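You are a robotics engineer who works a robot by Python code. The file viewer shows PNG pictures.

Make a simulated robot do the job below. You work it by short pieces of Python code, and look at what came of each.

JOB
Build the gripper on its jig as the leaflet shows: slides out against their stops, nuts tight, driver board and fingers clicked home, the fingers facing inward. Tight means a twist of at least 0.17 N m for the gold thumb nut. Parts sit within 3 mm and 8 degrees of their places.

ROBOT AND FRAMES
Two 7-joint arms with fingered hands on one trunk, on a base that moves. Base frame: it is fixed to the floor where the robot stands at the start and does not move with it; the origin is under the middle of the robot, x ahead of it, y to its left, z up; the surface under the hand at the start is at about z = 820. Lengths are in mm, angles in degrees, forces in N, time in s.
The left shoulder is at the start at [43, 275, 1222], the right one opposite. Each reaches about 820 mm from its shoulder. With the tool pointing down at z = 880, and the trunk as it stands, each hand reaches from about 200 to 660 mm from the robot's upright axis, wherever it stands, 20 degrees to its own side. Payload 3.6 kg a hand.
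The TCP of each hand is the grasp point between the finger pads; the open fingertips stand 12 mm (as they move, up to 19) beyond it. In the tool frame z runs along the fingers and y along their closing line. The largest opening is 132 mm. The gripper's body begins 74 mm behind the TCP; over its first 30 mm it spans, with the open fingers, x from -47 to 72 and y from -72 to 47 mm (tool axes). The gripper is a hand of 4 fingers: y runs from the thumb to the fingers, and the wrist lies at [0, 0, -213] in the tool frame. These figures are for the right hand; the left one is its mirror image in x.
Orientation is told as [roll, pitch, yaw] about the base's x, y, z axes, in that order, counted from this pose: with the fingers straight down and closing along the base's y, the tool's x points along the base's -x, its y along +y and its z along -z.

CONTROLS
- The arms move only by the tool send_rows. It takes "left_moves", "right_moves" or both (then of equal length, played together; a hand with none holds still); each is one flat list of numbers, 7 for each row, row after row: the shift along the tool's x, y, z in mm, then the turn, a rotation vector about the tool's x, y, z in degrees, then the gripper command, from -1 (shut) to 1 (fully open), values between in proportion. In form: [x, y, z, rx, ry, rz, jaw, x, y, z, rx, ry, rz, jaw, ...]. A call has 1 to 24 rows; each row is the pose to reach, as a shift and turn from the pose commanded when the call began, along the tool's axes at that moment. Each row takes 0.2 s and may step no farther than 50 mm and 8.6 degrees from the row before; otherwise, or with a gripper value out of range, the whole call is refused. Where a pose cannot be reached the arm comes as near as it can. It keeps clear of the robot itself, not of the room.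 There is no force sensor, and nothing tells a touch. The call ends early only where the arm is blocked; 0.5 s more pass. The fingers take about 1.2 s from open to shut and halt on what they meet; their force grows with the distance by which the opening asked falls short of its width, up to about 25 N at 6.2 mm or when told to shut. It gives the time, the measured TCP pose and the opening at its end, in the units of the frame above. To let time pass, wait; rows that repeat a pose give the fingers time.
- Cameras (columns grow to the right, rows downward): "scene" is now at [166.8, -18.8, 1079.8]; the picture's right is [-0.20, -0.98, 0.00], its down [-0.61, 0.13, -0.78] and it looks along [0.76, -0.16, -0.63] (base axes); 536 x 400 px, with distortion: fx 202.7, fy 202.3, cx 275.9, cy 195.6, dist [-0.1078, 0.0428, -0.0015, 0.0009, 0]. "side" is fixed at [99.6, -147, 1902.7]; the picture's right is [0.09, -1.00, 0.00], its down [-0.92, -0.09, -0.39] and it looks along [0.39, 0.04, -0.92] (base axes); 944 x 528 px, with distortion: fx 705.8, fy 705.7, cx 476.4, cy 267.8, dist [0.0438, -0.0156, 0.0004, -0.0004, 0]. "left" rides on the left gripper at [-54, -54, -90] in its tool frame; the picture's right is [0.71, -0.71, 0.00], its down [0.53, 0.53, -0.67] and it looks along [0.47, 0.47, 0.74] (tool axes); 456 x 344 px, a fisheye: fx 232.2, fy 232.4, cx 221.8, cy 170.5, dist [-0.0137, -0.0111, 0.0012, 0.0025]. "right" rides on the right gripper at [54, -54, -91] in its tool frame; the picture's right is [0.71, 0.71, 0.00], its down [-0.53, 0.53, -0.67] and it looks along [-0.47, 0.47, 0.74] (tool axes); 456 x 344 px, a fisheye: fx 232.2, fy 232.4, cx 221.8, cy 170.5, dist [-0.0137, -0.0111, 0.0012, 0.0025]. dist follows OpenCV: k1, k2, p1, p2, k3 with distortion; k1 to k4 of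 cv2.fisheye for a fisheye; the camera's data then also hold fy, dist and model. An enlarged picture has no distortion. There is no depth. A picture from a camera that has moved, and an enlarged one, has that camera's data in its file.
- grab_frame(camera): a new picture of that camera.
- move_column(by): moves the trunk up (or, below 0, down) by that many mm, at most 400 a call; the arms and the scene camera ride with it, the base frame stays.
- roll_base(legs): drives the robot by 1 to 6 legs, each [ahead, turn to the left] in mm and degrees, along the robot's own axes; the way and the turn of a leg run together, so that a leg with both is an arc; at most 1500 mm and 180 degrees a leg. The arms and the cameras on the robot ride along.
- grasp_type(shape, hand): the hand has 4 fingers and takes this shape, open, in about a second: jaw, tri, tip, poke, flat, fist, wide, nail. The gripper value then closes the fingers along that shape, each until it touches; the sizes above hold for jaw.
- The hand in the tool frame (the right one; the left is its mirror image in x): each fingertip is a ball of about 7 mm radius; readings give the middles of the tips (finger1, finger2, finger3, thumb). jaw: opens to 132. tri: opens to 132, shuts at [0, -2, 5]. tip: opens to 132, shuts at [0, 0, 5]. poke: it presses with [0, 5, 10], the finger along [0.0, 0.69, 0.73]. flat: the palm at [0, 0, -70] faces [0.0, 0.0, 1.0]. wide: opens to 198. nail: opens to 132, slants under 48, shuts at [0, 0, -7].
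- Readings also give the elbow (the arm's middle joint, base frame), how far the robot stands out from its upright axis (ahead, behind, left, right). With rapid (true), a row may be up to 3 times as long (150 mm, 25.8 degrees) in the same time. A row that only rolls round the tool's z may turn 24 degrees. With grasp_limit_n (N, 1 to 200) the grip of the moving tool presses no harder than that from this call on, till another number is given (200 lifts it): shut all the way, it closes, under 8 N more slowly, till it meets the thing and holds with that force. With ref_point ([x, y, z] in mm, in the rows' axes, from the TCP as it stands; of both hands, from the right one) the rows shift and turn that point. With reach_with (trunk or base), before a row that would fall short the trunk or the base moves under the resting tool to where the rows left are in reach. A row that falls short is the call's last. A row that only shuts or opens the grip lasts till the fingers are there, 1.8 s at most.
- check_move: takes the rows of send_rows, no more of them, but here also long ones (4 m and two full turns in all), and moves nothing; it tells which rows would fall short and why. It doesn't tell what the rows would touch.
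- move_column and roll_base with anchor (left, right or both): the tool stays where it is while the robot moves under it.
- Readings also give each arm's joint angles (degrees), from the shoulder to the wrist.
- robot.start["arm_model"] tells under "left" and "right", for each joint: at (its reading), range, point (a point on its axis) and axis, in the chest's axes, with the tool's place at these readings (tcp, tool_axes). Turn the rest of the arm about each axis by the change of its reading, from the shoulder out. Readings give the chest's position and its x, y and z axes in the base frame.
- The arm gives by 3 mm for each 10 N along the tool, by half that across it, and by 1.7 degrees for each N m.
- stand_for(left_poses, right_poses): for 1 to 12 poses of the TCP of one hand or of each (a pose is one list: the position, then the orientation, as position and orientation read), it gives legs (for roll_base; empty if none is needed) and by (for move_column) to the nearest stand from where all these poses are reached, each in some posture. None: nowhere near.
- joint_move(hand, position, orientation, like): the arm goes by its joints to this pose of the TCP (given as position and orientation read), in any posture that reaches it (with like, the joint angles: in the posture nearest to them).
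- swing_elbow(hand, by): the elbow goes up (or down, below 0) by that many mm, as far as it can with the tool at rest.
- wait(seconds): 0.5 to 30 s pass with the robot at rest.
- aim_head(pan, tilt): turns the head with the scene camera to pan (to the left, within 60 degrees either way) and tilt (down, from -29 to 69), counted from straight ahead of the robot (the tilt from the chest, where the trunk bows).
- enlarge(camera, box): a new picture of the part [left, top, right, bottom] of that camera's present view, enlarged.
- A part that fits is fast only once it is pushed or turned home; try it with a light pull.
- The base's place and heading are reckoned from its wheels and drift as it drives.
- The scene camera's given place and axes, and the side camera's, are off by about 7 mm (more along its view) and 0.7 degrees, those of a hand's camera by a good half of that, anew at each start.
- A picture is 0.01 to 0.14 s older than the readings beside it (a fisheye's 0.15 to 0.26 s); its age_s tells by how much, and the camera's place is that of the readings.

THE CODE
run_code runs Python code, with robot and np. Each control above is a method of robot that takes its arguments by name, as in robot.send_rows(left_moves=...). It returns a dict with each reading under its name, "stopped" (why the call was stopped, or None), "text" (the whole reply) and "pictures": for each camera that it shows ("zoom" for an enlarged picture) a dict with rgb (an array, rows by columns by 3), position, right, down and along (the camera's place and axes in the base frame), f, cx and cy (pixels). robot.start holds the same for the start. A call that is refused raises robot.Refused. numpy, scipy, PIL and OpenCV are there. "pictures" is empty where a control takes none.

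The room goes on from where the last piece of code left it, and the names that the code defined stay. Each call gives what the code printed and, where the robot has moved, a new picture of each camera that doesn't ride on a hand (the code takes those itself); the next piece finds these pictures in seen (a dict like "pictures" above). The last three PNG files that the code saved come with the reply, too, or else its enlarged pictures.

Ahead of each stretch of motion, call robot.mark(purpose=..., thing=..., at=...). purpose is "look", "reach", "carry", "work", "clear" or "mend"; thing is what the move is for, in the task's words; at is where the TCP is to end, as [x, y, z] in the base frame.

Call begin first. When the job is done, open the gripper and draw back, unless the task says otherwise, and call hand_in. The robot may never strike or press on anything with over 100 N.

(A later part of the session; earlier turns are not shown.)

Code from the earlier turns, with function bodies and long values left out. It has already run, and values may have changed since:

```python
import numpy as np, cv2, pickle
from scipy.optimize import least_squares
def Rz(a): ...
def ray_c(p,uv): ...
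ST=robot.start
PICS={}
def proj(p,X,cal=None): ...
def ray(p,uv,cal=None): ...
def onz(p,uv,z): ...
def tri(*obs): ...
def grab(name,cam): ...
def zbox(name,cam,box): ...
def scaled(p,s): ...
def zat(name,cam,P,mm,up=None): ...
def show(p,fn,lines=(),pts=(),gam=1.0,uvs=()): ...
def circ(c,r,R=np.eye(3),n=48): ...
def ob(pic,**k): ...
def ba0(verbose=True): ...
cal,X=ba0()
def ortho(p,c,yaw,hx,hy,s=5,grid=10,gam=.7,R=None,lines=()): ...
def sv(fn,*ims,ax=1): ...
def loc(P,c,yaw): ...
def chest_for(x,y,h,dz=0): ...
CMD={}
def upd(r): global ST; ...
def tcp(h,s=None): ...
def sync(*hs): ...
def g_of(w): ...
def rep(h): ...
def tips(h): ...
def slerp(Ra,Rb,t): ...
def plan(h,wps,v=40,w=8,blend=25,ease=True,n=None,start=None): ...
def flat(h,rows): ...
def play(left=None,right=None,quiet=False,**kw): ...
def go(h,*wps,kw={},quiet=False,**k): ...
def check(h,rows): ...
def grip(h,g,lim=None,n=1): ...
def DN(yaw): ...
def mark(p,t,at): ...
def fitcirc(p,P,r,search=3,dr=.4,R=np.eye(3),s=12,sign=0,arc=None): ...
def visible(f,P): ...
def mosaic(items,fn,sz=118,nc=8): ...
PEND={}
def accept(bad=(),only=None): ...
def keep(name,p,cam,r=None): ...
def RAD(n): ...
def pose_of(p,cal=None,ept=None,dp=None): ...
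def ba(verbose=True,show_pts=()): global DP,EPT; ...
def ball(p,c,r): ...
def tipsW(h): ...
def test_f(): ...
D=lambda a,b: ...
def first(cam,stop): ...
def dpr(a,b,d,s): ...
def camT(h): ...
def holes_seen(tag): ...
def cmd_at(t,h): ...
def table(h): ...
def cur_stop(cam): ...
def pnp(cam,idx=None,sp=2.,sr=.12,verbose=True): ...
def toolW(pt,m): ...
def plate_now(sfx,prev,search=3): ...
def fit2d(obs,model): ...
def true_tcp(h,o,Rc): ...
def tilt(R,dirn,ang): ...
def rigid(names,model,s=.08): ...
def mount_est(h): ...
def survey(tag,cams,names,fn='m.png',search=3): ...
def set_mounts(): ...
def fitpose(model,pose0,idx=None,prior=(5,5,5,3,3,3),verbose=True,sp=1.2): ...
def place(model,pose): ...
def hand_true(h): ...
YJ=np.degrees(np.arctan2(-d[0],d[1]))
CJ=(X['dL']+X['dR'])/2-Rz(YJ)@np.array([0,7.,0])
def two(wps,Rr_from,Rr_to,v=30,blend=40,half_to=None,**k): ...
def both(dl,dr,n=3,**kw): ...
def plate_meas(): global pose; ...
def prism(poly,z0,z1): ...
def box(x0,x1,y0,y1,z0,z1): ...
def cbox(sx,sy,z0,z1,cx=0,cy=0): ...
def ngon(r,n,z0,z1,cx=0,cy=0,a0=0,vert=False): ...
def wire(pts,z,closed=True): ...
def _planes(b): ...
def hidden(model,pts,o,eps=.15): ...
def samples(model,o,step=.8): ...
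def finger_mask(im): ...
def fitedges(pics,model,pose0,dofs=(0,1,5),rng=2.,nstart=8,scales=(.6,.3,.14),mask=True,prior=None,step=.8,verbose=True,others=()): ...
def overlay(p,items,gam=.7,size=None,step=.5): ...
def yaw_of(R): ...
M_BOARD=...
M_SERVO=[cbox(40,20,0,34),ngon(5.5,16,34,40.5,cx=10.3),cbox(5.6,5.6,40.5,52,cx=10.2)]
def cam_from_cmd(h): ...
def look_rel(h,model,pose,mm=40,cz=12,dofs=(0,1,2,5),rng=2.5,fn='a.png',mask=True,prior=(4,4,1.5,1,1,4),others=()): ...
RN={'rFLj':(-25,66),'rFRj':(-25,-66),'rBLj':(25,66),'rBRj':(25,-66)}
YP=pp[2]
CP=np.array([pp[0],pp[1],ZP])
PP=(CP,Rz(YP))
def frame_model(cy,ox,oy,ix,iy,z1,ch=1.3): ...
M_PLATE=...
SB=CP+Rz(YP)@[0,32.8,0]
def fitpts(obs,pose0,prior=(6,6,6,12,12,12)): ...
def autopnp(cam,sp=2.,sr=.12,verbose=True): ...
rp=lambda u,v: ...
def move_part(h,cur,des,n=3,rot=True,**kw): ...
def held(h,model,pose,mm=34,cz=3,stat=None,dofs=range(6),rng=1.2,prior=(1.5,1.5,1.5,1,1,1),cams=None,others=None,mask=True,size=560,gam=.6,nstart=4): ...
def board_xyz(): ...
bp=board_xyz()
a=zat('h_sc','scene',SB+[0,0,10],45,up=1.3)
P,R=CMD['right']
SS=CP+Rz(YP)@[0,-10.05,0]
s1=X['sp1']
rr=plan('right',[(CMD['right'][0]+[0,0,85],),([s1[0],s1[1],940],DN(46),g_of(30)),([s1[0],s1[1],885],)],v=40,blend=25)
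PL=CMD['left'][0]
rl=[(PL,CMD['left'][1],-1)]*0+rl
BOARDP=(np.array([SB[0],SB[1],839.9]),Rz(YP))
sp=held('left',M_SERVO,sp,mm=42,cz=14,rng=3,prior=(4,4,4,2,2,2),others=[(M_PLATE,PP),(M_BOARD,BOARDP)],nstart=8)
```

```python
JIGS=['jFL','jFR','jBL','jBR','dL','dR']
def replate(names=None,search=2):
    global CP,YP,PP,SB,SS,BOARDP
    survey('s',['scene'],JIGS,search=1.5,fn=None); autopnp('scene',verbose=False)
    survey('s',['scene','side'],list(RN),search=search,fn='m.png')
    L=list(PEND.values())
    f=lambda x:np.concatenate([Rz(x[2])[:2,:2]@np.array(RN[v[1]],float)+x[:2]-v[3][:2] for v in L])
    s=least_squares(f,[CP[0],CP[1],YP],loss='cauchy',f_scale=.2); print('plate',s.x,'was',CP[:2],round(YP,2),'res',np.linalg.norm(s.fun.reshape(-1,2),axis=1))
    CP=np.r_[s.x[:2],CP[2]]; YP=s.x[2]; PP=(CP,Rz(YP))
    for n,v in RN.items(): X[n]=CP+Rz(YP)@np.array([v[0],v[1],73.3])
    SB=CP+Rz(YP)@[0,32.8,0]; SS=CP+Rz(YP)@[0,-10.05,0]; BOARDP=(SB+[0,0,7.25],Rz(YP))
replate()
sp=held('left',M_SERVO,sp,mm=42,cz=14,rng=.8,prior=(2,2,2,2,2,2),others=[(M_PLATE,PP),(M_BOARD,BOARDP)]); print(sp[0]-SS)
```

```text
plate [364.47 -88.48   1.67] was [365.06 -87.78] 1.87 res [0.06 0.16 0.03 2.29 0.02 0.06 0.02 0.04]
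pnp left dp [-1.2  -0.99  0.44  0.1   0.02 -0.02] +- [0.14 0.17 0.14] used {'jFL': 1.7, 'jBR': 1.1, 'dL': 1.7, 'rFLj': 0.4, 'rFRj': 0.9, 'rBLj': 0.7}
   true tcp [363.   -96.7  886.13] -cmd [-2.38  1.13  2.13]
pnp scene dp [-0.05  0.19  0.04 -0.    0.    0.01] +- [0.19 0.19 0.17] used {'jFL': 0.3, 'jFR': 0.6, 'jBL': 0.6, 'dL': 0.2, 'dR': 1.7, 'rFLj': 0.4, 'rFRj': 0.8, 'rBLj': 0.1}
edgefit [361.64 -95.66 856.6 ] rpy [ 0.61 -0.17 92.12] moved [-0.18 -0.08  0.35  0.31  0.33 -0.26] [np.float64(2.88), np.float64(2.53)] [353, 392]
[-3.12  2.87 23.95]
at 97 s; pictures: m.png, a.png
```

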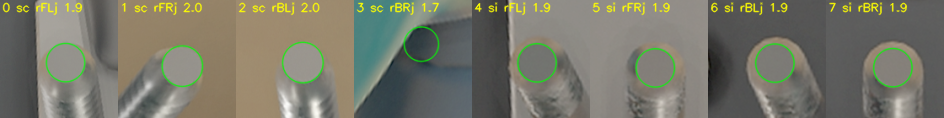

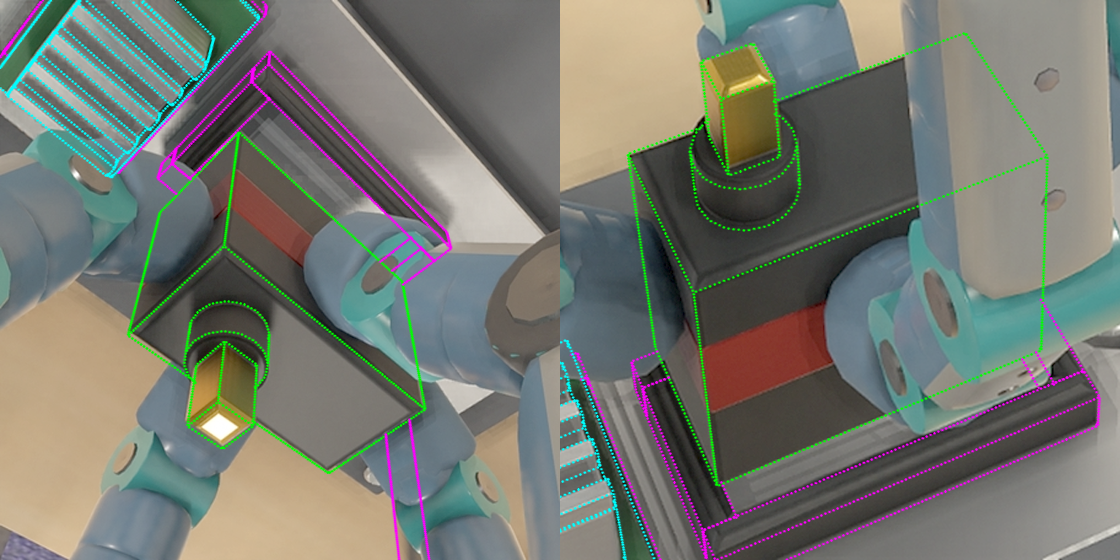

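```python
des=(np.array([SS[0],SS[1],846.4]),Rz(90+YP))
r=move_part('left',sp,des,n=3)
sp=held('left',M_SERVO,des,mm=42,cz=14,rng=1.5,prior=(2,2,2,1,1,1),others=[(M_PLATE,PP),(M_BOARD,BOARDP)]); print(sp[0]-SS)
```

```text
left t=97.7 P [ 367.5 -100.3  876.6] o [-0.6  0.2 91.5] meas-cmd [-0.69  0.33  2.78] [-0.03  0.   -0.22] w 22.7 q [ 88  14 -93  97 -97  70 115]
pnp left dp [-1.53 -1.04 -0.05 -0.   -0.17  0.06] +- [0.11 0.16 0.12] used {'jFL': 1.7, 'jFR': 1.9, 'dL': 1.6, 'rFLj': 1.1, 'rFRj': 1.2, 'rBLj': 0.4, 'rBRj': 1.3}
   true tcp [ 366.68 -100.39  875.75] -cmd [-1.5   0.24  1.93]
pnp scene dp [-0.25  0.23  0.04 -0.03 -0.02  0.01] +- [0.19 0.19 0.18] used {'jFL': 0.4, 'jFR': 0.3, 'jBL': 0.6, 'dL': 0.5, 'rFLj': 1.0, 'rFRj': 0.5, 'rBLj': 1.0}
edgefit [365.8  -97.93 845.77] rpy [ 0.3  -1.86 91.78] moved [ 1.04  0.6  -0.63  1.85  0.36  0.12] [np.float64(2.52), np.float64(2.13)] [350, 392]
[ 1.04  0.6  13.12]
at 98 s; pictures: scene, side, a.png
```

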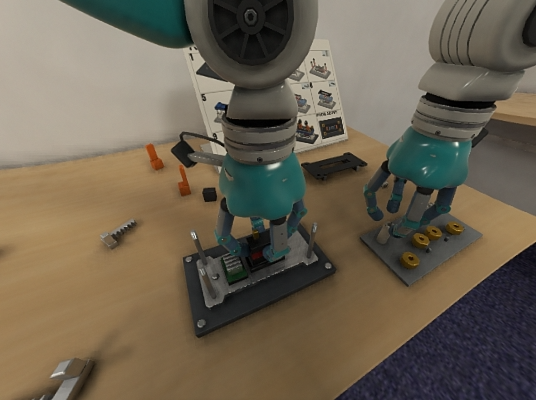

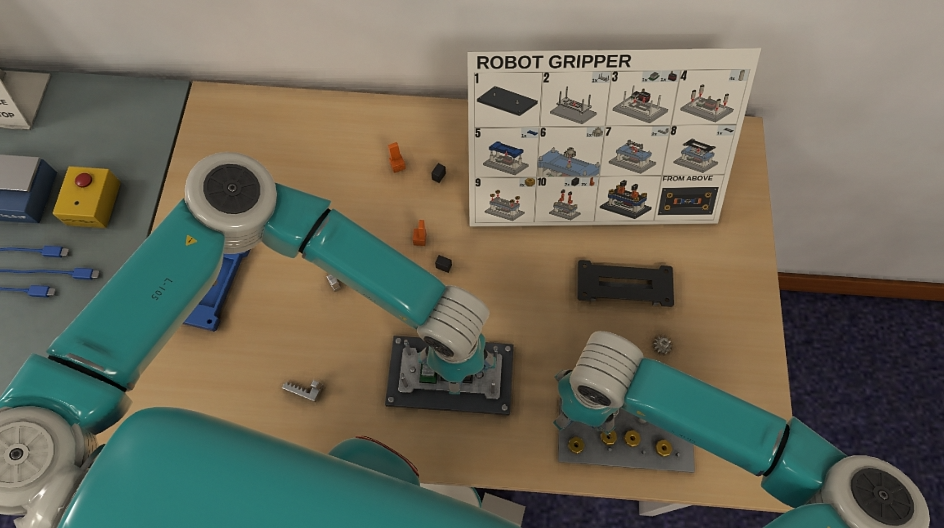

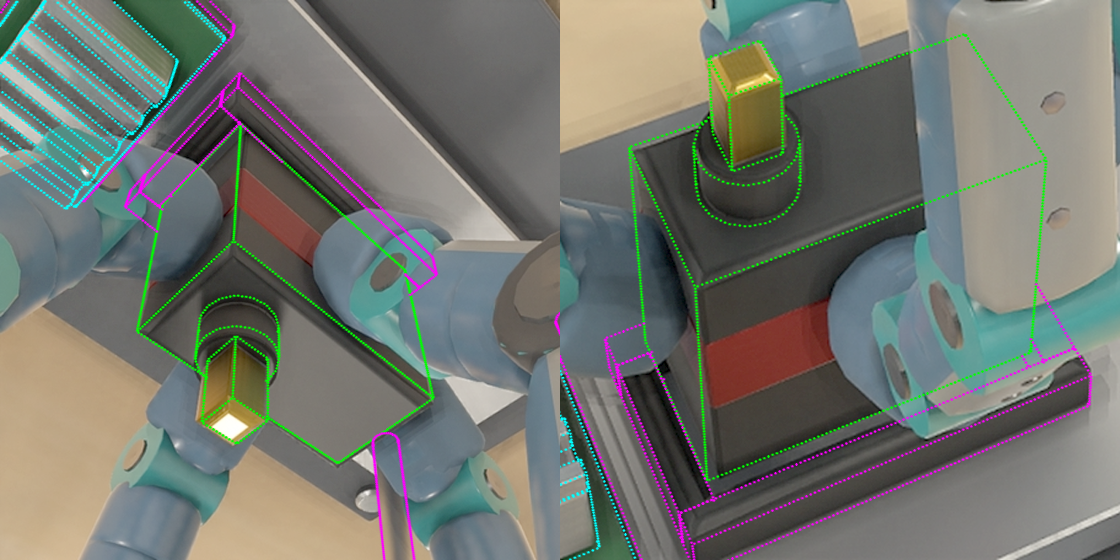

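```python
sp=fitedges(['h_left','h_scene'],M_SERVO,des,dofs=(0,1,2,5),rng=1.5,others=[(M_PLATE,PP)]); e=SS-sp[0]; print(e)
P,R=CMD['left']; e2=np.r_[e[:2]*.8,0]
r=play(left=[(P+e2+[0,0,z],R,-1) for z in (-1,-3.5,-6,-8.3,-8.8)])
sp=held('left',M_SERVO,(SS+[0,0,6.5],Rz(90+YP)),mm=42,cz=14,dofs=(0,1,2,5),rng=1.5,prior=(2,2,3,1,1,1),others=[(M_PLATE,PP),(M_BOARD,BOARDP)]); print(sp[0]-SS)
```

```text
edgefit [365.85 -99.19 845.89] rpy [ 0.    0.   91.65] moved [ 1.08 -0.66 -0.51  0.    0.   -0.02] [np.float64(2.91), np.float64(2.31)] [350, 392]
[ -1.08   0.66 -13.24]
left t=99.2 P [366.9 -99.5 869.5] o [-0.7  0.2 91.5] meas-cmd [-0.42  0.59  4.48] [-0.02 -0.09 -0.22] w 23.8 q [ 88  14 -94  97 -97  69 115]
pnp left dp [-2.23 -0.56 -0.2   0.11  0.02 -0.03] +- [0.14 0.18 0.14] used {'jBR': 1.2, 'dL': 1.9, 'rFLj': 0.8, 'rFRj': 0.6, 'rBLj': 1.0}
   true tcp [ 366.31 -100.19  869.03] -cmd [-1.01 -0.09  4.02]
pnp scene dp [-0.2   0.21 -0.12 -0.03 -0.03  0.  ] +- [0.19 0.2  0.18] used {'jFL': 0.8, 'jFR': 0.2, 'jBL': 0.6, 'dL': 1.0, 'rFLj': 1.2, 'rFRj': 0.8, 'rBLj': 1.5}
edgefit [365.55 -98.95 839.93] rpy [ 0.    0.   91.45] moved [ 0.79 -0.42  0.78  0.    0.   -0.22] [np.float64(3.0), np.float64(2.2)] [314, 353]
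[ 0.79 -0.42  7.28]
at 99 s; pictures: scene, side, a.png
```

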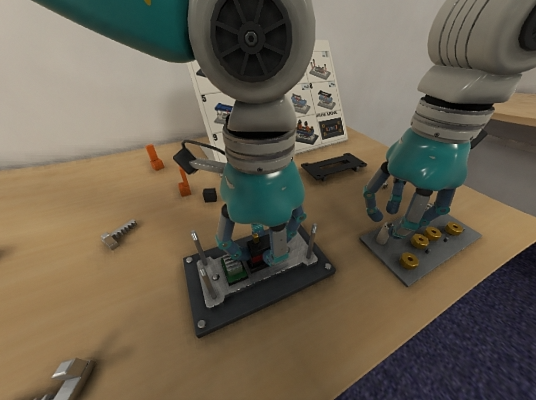

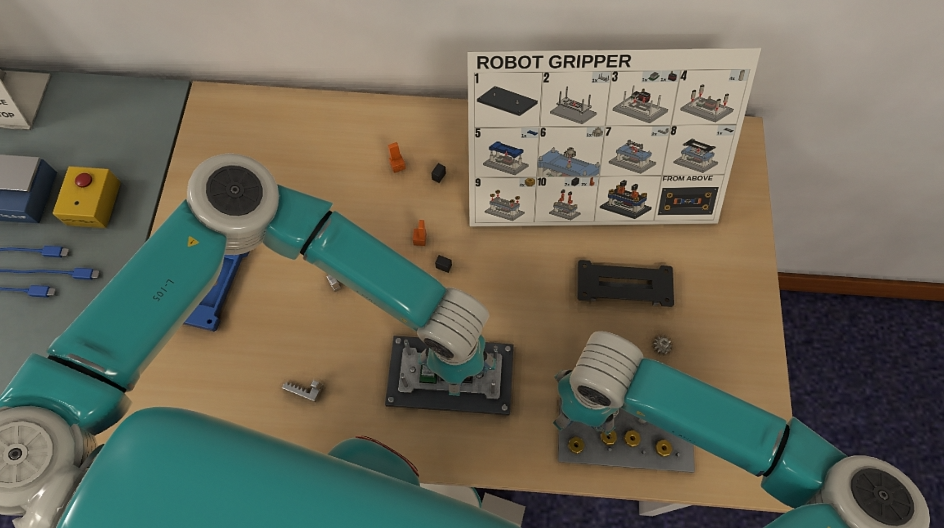

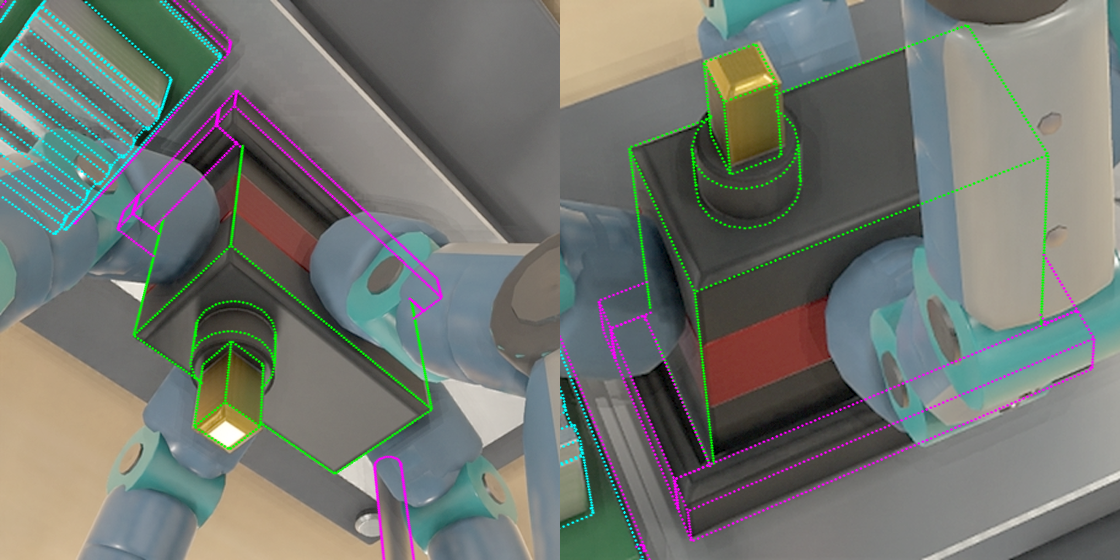

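```python
TR=['sp1','sp2','sp3','sp4','n1','n2','n3','n4']
survey('s',['right'],TR,search=3,fn='m.png'); autopnp('right')
print({n:X[n] for n in ['b1','b2','b3','b4','n1']})
M_SP=[ngon(7,12,-36,0),wire(circ([0,0,0],3.55,n=16)[:-1,:2],0)]
a=zat('t1','right',X['sp1']-[0,0,15],32); 
sv('a.png',overlay(a,[(M_SP,(X['sp1'],np.eye(3)))],size=500),overlay('sc_tray',[(M_SP,(X[n],np.eye(3))) for n in TR[:2]])[150:650,:450])
```

```text
pnp right dp [ 0.08 -0.64  1.19  0.   -0.05  0.12] +- [0.26 0.26 0.32] used {'sp1': 0.9, 'sp2': 0.2, 'n2': 0.8}
   true tcp [ 322.33 -283.86  883.46] -cmd [-2.77  0.23 -1.54]
{'b1': array([548.5 , 328.49, 834.5 ]), 'b2': array([541.24, 279.04, 834.51]), 'b3': array([417.82, 347.55, 834.49]), 'b4': array([410.54, 298.05, 834.49]), 'n1': array([ 275.93, -284.88,  839.87])}
at 99 s; pictures: m.png, a.png
```

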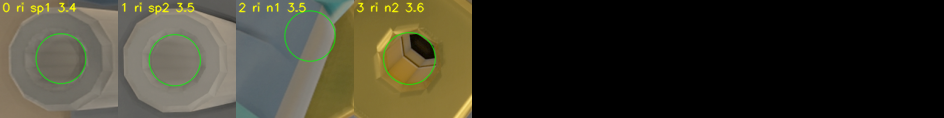

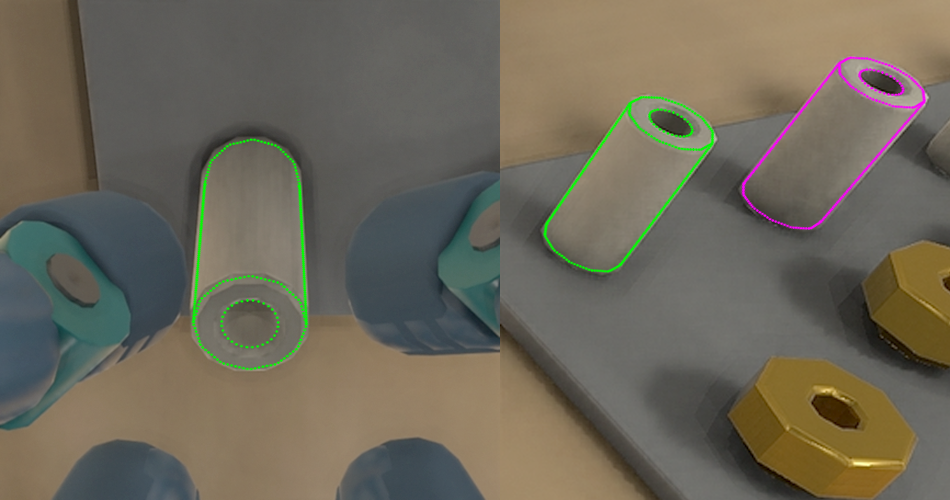

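```python
M_SP=[ngon(7.25,12,-35.6,0),wire(circ([0,0,0],3.55,n=16)[:-1,:2],0)]
SERVOP=(SS+[0,0,7.25],Rz(90+YP))
CU=np.mean([X[k] for k in ['b1','b2','b3','b4']],0); d=(X['b1']+X['b2']-X['b3']-X['b4']); YU=np.degrees(np.arctan2(d[1],d[0])); print(CU,YU)
P,R=CMD['left']
mark('clear','servo',P+[0,0,80])
r=play(left=[(P+[0,0,2],R,g_of(41))],quiet=True)
rl=plan('left',[(P+[0,0,82],None,g_of(44)),([CU[0],CU[1],935],DN(YU),g_of(76)),([CU[0],CU[1],885],)],v=42,w=8.4,blend=25)
s1=X['sp1']; mark('reach','spacer',[s1[0],s1[1],857.5])
rr=plan('right',[([s1[0]+2.3,s1[1]-.2,858.5],None,g_of(24))],n=4)
r=play(left=rl,right=rr)
r=play(right=[(*CMD['right'],-1)]*2,grasp_limit_n=8); print(tips('right'))
```

```text
[479.53 313.28 834.5 ] -8.288782825647086
left t=103.8 P [479.6 313.6 885.7] o [-0.3  0.1 -8.1] meas-cmd [0.07 0.32 0.7 ] [-0.28  0.14  0.19] w 75.1 q [  76   86 -102  120  -96   57  -36]
right t=103.8 P [ 326.9 -285.2  857.6] o [-0.1 -0.1 46.2] meas-cmd [-0.5  -0.91 -0.9 ] [ 0.   -0.14  0.2 ] w 23.6 q [  54   57  -72  125 -114   82  110]
right t=105.1 P [ 326.8 -285.1  857.1] o [-0.1 -0.1 46.2] meas-cmd [-0.6  -0.81 -1.4 ] [ 0.   -0.14  0.2 ] w 11.0 q [  54   57  -72  125 -114   82  110]
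[[ 12.4  -1.4   4.9]
 [ -0.4  12.1   4.5]
 [-11.7   0.    5.2]
 [  0.5 -11.7   5.1]]
at 105 s; pictures: scene, side
```

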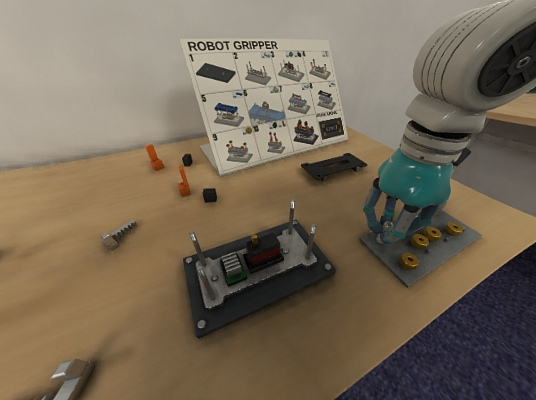

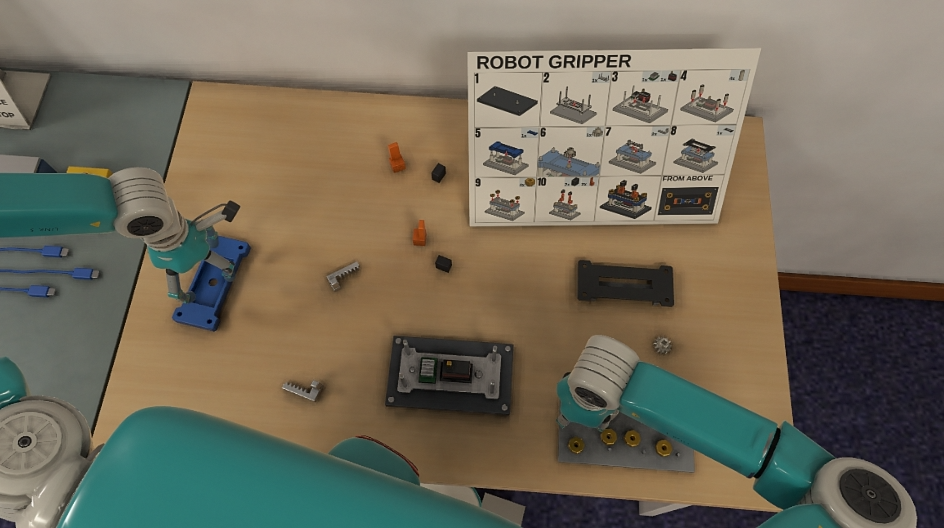

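```python
replate()
a=zat('v_sc','scene',CP+[0,8,25],62); b=zat('v_si','side',CP+[0,8,25],90)
q1=fitedges([a,b],M_BOARD,BOARDP,dofs=(0,1,2,5),rng=1,others=[(M_PLATE,PP),(M_SERVO,SERVOP)]); print(q1[0]-SB)
SERVOP=fitedges([a,b],M_SERVO,(SS+[0,0,7.25],Rz(90+YP)),dofs=(0,1,2,5),rng=1,others=[(M_PLATE,PP),(M_BOARD,q1)]); print(SERVOP[0]-SS)
show(a,'a.png',gam=.6)
for n in RN:
    rows=plan('right',[([325,-284,955],),([X[n][0],X[n][1],955],),([X[n][0],X[n][1],870],)])
    print(n,robot.check_move(right_moves=flat('right',rows))['text'].split('\n')[0])
```

```text
plate [364.62 -87.33   1.67] was [364.47 -88.48] 1.67 res [0.08 0.1  0.11 0.04 0.05 0.02 0.03 0.05]
edgefit [363.74 -54.31 839.97] rpy [0.   0.   1.57] moved [ 0.08  0.23  0.08  0.    0.   -0.1 ] [np.float64(4.29), np.float64(3.75)] [839, 864]
[0.08 0.23 7.33]
edgefit [365.47 -97.73 839.87] rpy [ 0.    0.   91.69] moved [ 0.57 -0.36 -0.03  0.    0.    0.02] [np.float64(3.02), np.float64(3.75)] [398, 443]
[ 0.57 -0.36  7.22]
rFLj every row is in reach
rFRj every row is in reach
rBLj every row is in reach
rBRj every row is in reach
at 105 s; pictures: scene, side, m.png, a.png
```

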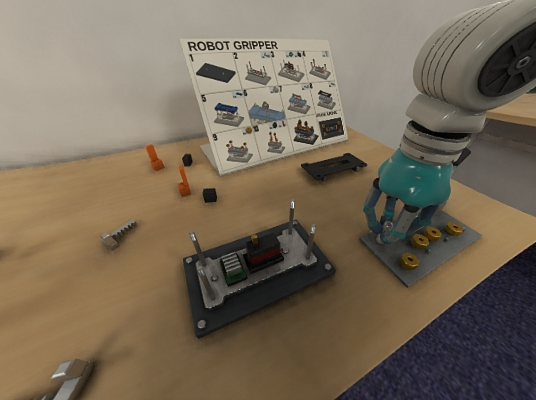

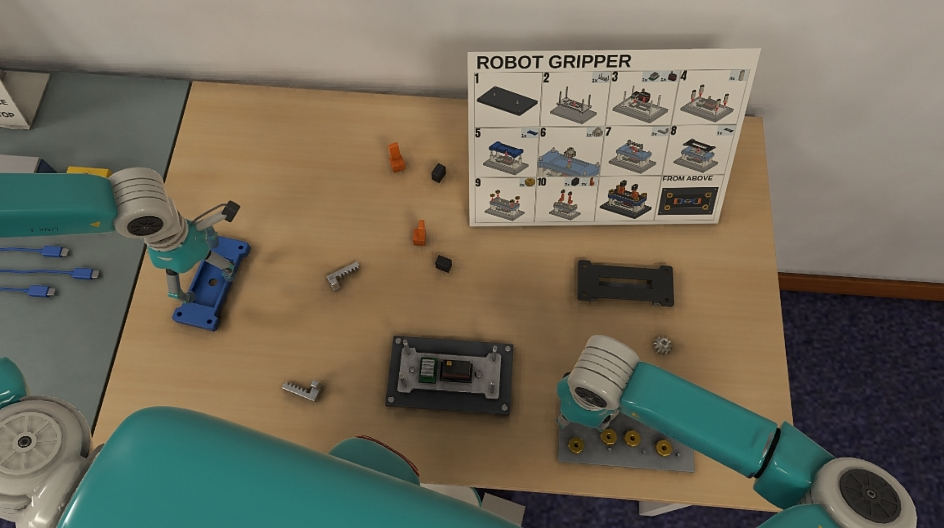

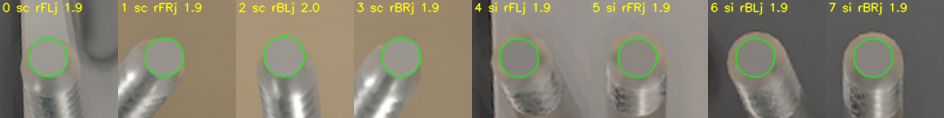

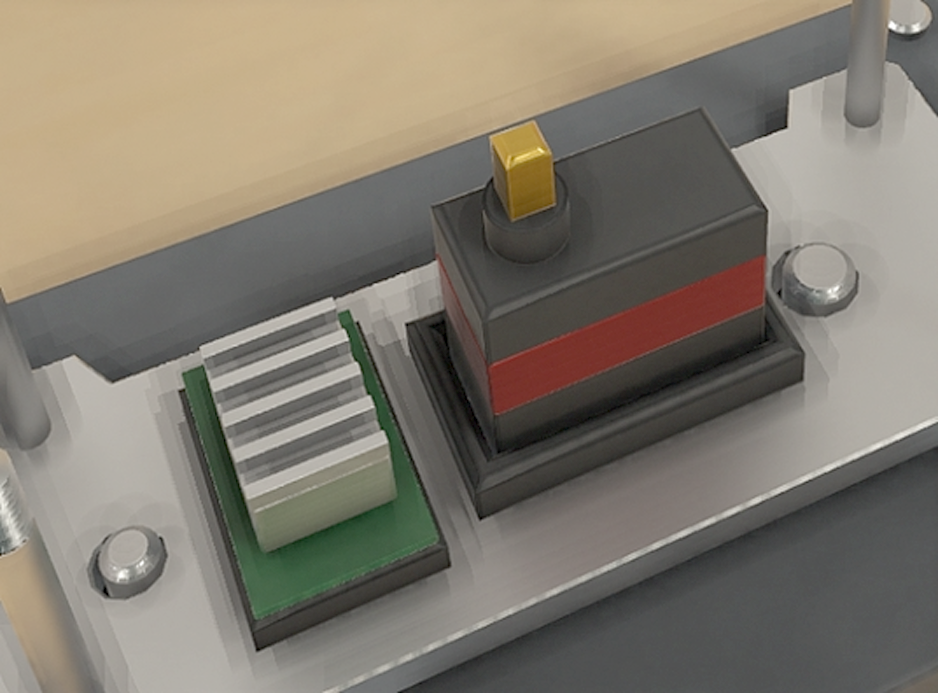

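```python
M_SP=[ngon(7.25,12,0,36),wire(circ([0,0,0],3.55,n=16)[:-1,:2],35.6)]   # origin at the bottom
def ASM(): return [(M_PLATE,PP),(M_BOARD,BOARDP),(M_SERVO,SERVOP)]
def sp_hover(n,first=False):
    T=X[n]; P=CMD['right'][0]; mark('carry','spacer',[T[0],T[1],873])
    return go('right',([P[0],P[1],952],),([T[0],T[1],956],),([T[0],T[1],943],),v=42,blend=28)
def sp_meas(pose,rng=2.5):
    q=held('right',M_SP,pose,mm=30,cz=14,dofs=(0,1,2,3,4),rng=rng,prior=(4,4,4,3,3,3),others=ASM(),nstart=6); return q
r=sp_hover('rBLj'); T=X['rBLj']
q=sp_meas((np.array([T[0],T[1],911.]),np.eye(3))); print(q[0]-T)
```

```text
right t=107.6 P [387.6 -21.7 942.1] o [-0.1  0.  46.3] meas-cmd [-0.08 -1.07 -0.9 ] [-0.07 -0.07  0.3 ] w 11.1 q [  79   12  -71   97 -103   94  129]
pnp right dp [-0.51  0.05  1.86 -0.07  0.   -0.09] +- [0.35 0.35 0.33] used {'jFL': 0.5, 'jBL': 0.7, 'dL': 0.9, 'rFLj': 0.5}
   true tcp [385.82 -21.93 943.4 ] -cmd [-1.86 -1.3   0.4 ]
pnp scene dp [-0.1  -0.03  0.07  0.01 -0.    0.  ] +- [0.18 0.19 0.17] used {'jFL': 0.2, 'jFR': 0.5, 'jBL': 0.6, 'jBR': 1.7, 'dL': 0.8, 'dR': 1.6, 'rFLj': 0.5, 'rFRj': 0.5, 'rBRj': 0.3}
edgefit [385.57 -22.32 912.54] rpy [0.11 0.43 0.  ] moved [-2.11 -1.69  1.54  0.11  0.43  0.  ] [np.float64(2.83), np.float64(3.28)] [75, 77]
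[-2.11 -1.69  6.59]
at 108 s; pictures: scene, side, a.png
```

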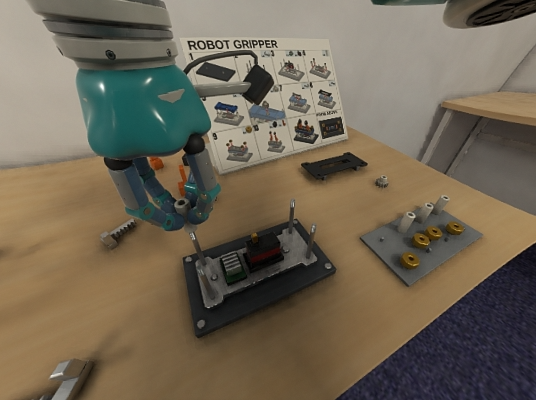

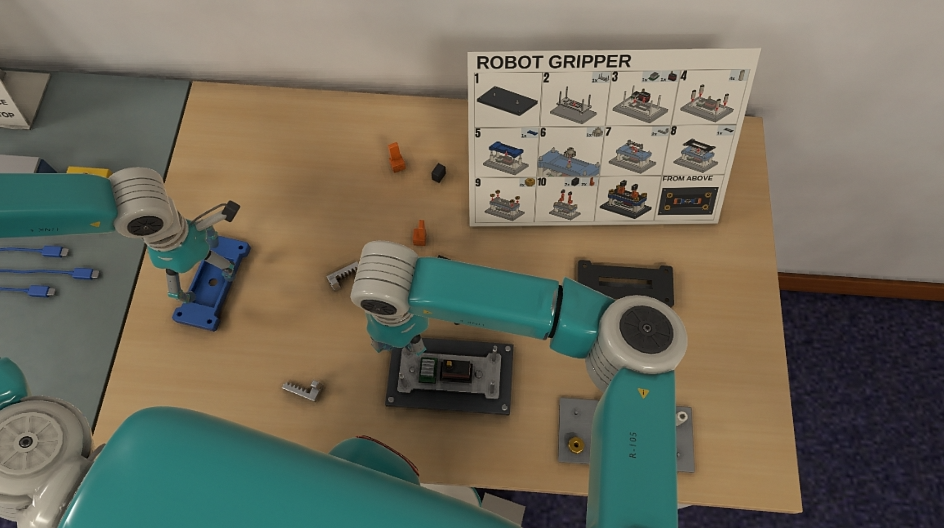

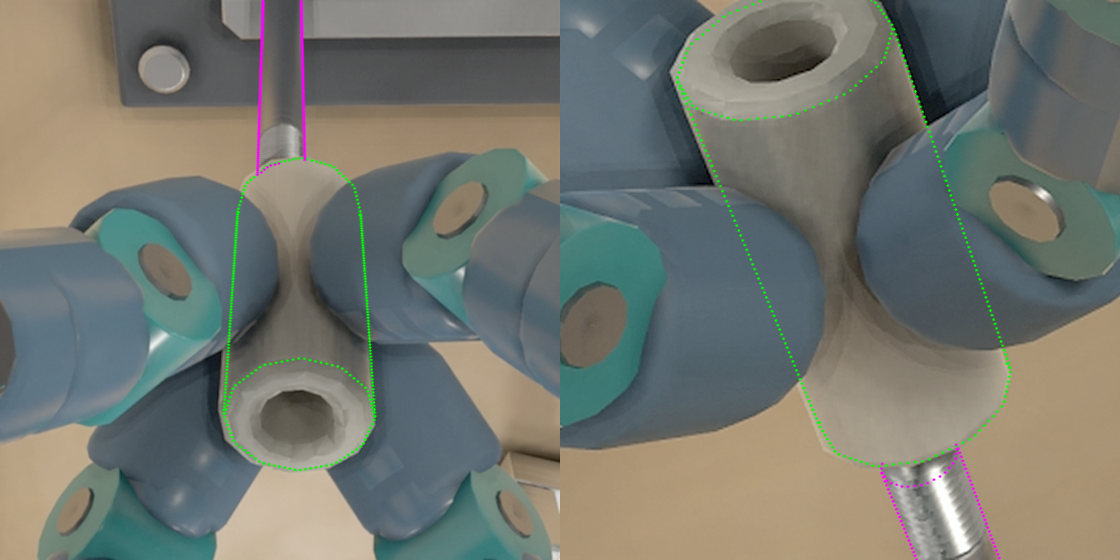

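```python
s10=open('lib10.py').read()
s10=s10.replace("S+=[np.r_[a+(c-a)*(j+.5)/k,(c-a)/L] for j in range(k)]","S+=[np.r_[a+(c-a)*(j+.5)/k,(c-a)/L,b.get('always',0)] for j in range(k)]")
s10=s10.replace("ok=~hidden(model,S[:,:3],o); return S[ok,:3],S[ok,3:]","ok=~hidden(model,S[:,:3],o)|(S[:,6]>0); return S[ok,:3],S[ok,3:6]")
open('lib10b.py','w').write(s10); exec(s10)
def ring(r,z,cx=0,cy=0,n=20,always=1):
    w=wire(circ([cx,cy,0],r,n=n)[:-1,:2],z); w['always']=always; return w
M_SP=[ngon(7.4,20,0,36),ring(3.55,35.5)]
def sp_align(q,T,zb=1.5):
    e=np.r_[(T-q[0])[:2],T[2]+zb-q[0][2]]
    go('right',(CMD['right'][0]+e,),n=2,quiet=True)
    q=sp_meas((q[0]+e,q[1]),rng=1.2); print('offset',q[0]-T); return q
def sp_down(q,T):
    e=np.r_[(T-q[0])[:2]*.7,0]; P,R=CMD['right']; dz=q[0][2]-(CP[2]+7.2+2.0)
    zs=[2.5,6,11,20,32,45,57,dz-2.5,dz]
    return play(right=[(P+e-[0,0,z],R,-1) for z in zs])
q=sp_align(q,T)
if np.linalg.norm((q[0]-T)[:2])<1.1: r=sp_down(q,T); print(tips('right'))
```

```text
pnp right dp [-2.32 -0.32  1.13 -0.01  0.01 -0.06] +- [0.34 0.34 0.31] used {'jFL': 0.5, 'jBL': 0.4, 'dL': 0.8, 'rFLj': 0.1}
   true tcp [387.51 -19.84 938.61] -cmd [-2.29 -0.91  0.7 ]
pnp scene dp [-0.05 -0.03  0.08  0.01 -0.    0.01] +- [0.18 0.19 0.17] used {'jFL': 0.3, 'jFR': 0.4, 'jBL': 0.6, 'jBR': 2.0, 'dL': 0.7, 'dR': 1.4, 'rFLj': 0.6, 'rFRj': 0.6, 'rBRj': 0.4}
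edgefit [387.64 -20.6  908.55] rpy [0.32 0.42 0.  ] moved [-0.04  0.02  1.1   0.21 -0.01  0.  ] [np.float64(3.75), np.float64(3.57)] [98, 104]
offset [-0.04  0.02  2.6 ]
right t=110.7 P [389.7 -19.6 870. ] o [-0.1 -0.1 46.3] meas-cmd [-0.13 -0.65 -1.21] [ 0.   -0.14  0.3 ] w 11.0 q [  73   10  -78   92 -110   87  126]
[[ 12.1  -0.1   5.3]
 [ -0.3  10.1   4.5]
 [ -9.2   0.2   5. ]
 [  0.5 -11.7   5.1]]
at 111 s; pictures: scene, side, a.png
```

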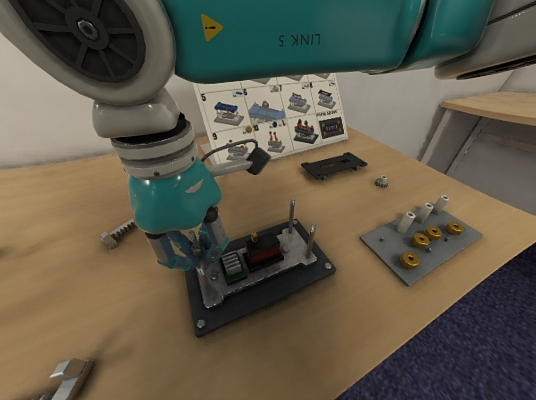

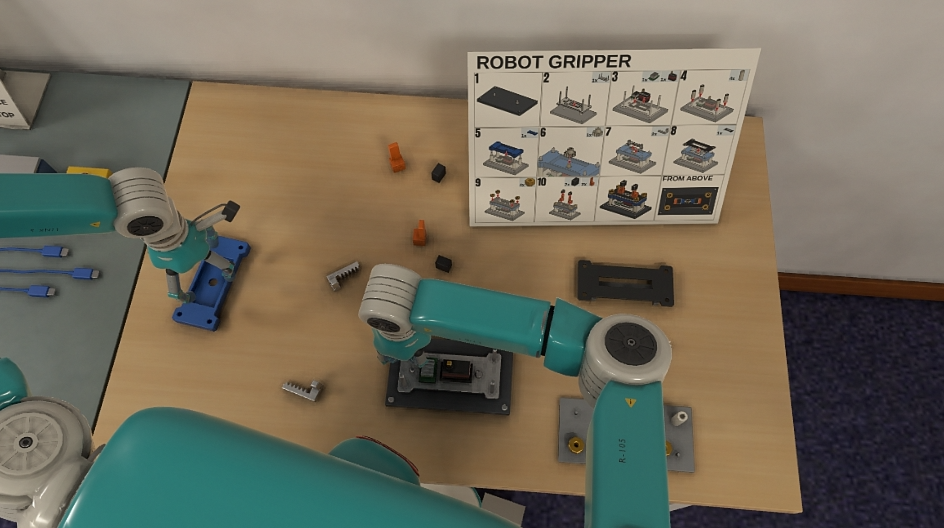

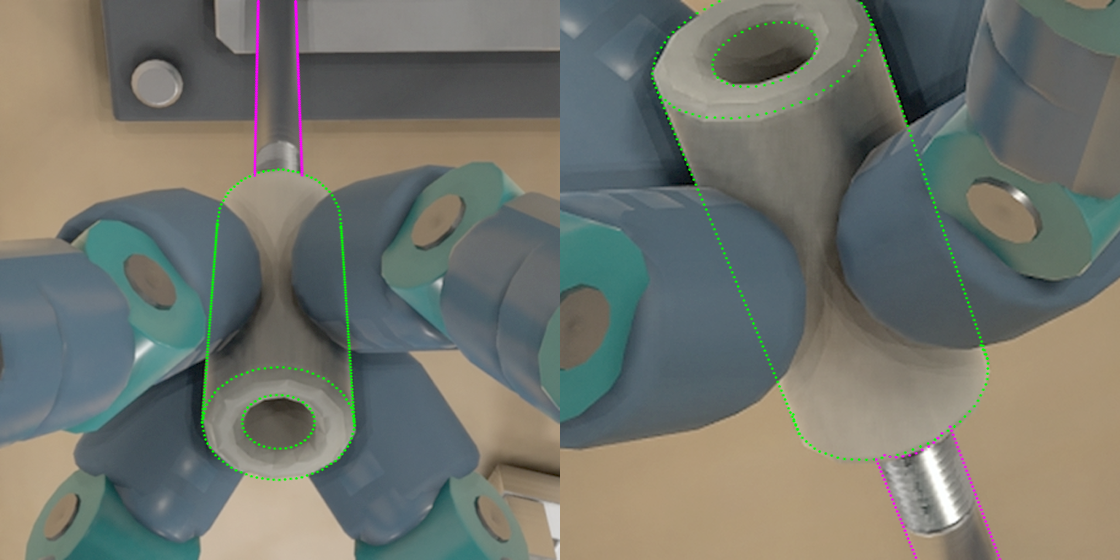

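```python
CMD['right']=(CMD['right'][0]+[-2.1,-.7,0],CMD['right'][1])
def sp_next(s,names):
    P,R=CMD['right']; S=X[s]
    mark('clear','spacer',P+[0,0,65])
    play(right=[(P,R,g_of(21))],quiet=True)
    mark('reach','spacer',[S[0],S[1],857.5])
    go('right',([P[0],P[1],938],None,g_of(26)),([S[0],S[1],930],),([S[0],S[1],882],),v=42,blend=22,quiet=True)
    survey('s',['right'],names,search=3.5,fn=None); autopnp('right')
    Pt=hand_true('right')[0]; e=Pt-CMD['right'][0]
    if np.linalg.norm(e)>4.5: print('large offset, stop'); return False
    go('right',(np.array([S[0],S[1],857.3])-e,None,g_of(22)),n=3,quiet=True)
    play(right=[(*CMD['right'],-1)]*2,grasp_limit_n=8); print(tips('right'))
    return 9<ST['right_grip_width']<14
if sp_next('sp2',['sp2','sp3','sp4','n2','n3','n4','n1']):
    r=sp_hover('rFLj'); T=X['rFLj']; replate()
    q=sp_meas((np.array([T[0],T[1],912.]),np.eye(3))); print(q[0]-T)
```

```text
pnp right dp [ 0.23 -0.47  3.66  0.04  0.05 -0.02] +- [0.24 0.2  0.23] used {'sp2': 0.3, 'sp3': 1.1, 'n3': 0.4, 'n4': 0.5, 'n1': 0.1}
   true tcp [ 328.23 -335.2   882.3 ] -cmd [ 1.75 -1.19  0.3 ]
right t=116.8 P [ 324.2 -333.1  855.8] o [-0.1 -0.1 46.2] meas-cmd [-0.53 -0.29 -1.2 ] [ 0.   -0.14  0.2 ] w 10.0 q [  51   65  -70  124 -112   79  102]
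[[ 11.   -0.4   4.5]
 [  0.3  11.3   5.9]
 [-11.8  -0.3   5.9]
 [ -0.3 -12.    5.4]]
right t=119.5 P [341.  -21.7 943.6] o [-0.1 -0.1 46.3] meas-cmd [3.3  0.38 0.6 ] [ 0.   -0.14  0.3 ] w 10.9 q [  78   13  -73  107 -102   94  138]
plate [364.74 -87.29   1.72] was [364.62 -87.33] 1.67 res [0.3  0.09 2.78 0.11 1.73 0.05 1.97 1.24]
pnp right dp [-1.48  0.16  0.32 -0.05 -0.02  0.06] +- [0.43 0.42 0.44] used {'jFL': 0.4, 'rBLj': 0.4}
   true tcp [338.64 -21.7  943.87] -cmd [0.94 0.38 0.87]
pnp scene dp [-0.1   0.02  0.04  0.   -0.02  0.01] +- [0.19 0.19 0.18] used {'jFL': 0.4, 'jFR': 0.4, 'jBR': 1.4, 'dL': 0.9, 'dR': 1.4, 'rFLj': 1.2, 'rFRj': 0.6, 'rBRj': 0.3}
edgefit [339.96 -22.49 915.74] rpy [-2.43  0.05 -0.  ] moved [ 2.26 -0.4   3.74 -2.43  0.05  0.  ] [np.float64(3.47), np.float64(2.98)] [81, 112]
[ 2.26 -0.4   9.79]
at 119 s; pictures: scene, side, m.png, a.png
```

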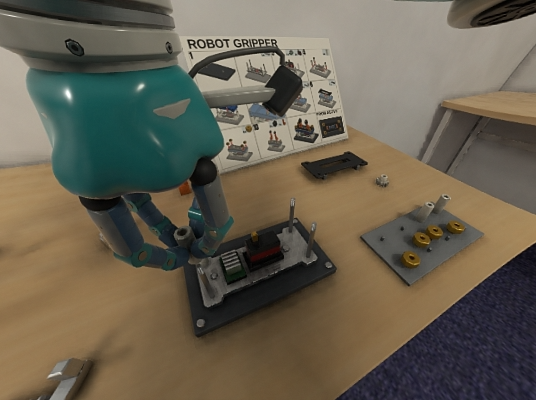

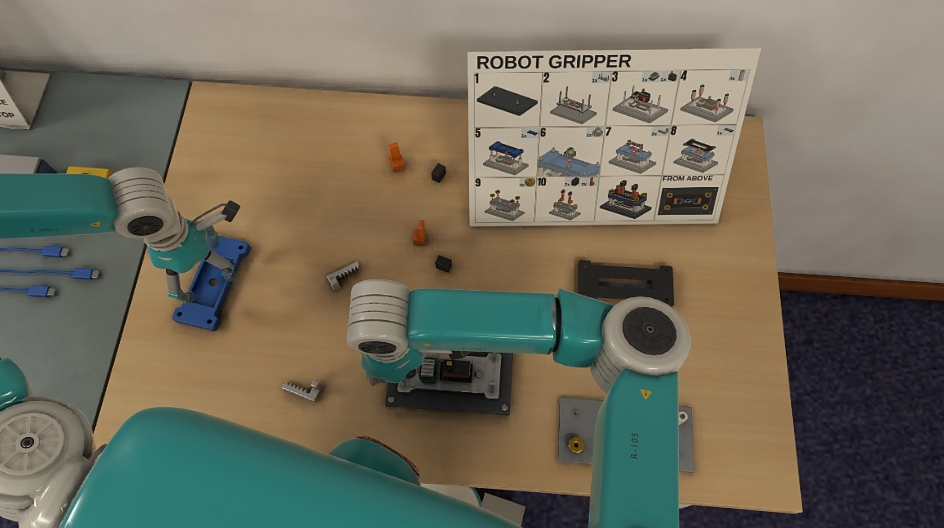

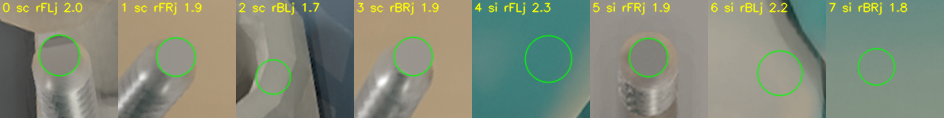

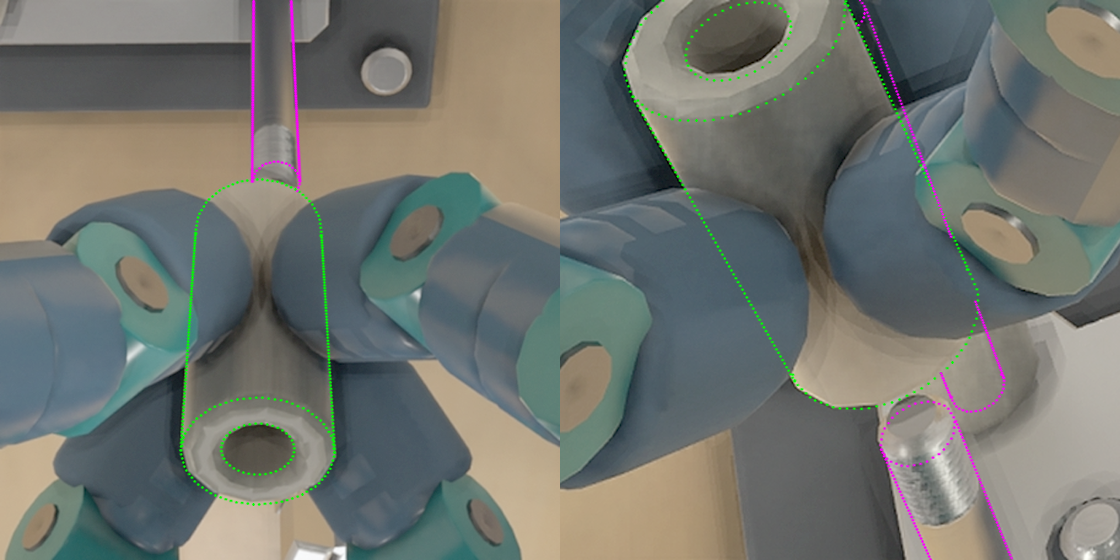

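```python
def dog(hx,hy,wx,ly,lw,ch):   # dog-bone outline: half sizes, waist, lug start at waist / at rim, corner chamfer
    q=[(wx,ly),(hx,lw),(hx,hy-ch),(hx-ch,hy)]
    return q+[(-x,y) for x,y in q[::-1]]+[(-x,-y) for x,y in q]+[(x,-y) for x,y in q[::-1]]
OUT_P=dog(35,77,28,54.3,58,3)
CJ0=np.array([CJ[0],CJ[1],832.4])
a=ortho('si_jig',CJ0,YJ,60,100,s=4.5,gam=.6,lines=[[(-54,-94),(54,-94),(54,94),(-54,94),(-54,-94)]])
b=ortho('v_si',CP+[0,0,7],YP,40,84,s=5.4,gam=.6,lines=[OUT_P+OUT_P[:1]])
sv('a.png',a,b,ax=0)
```

```text
at 119 s; pictures: a.png
```

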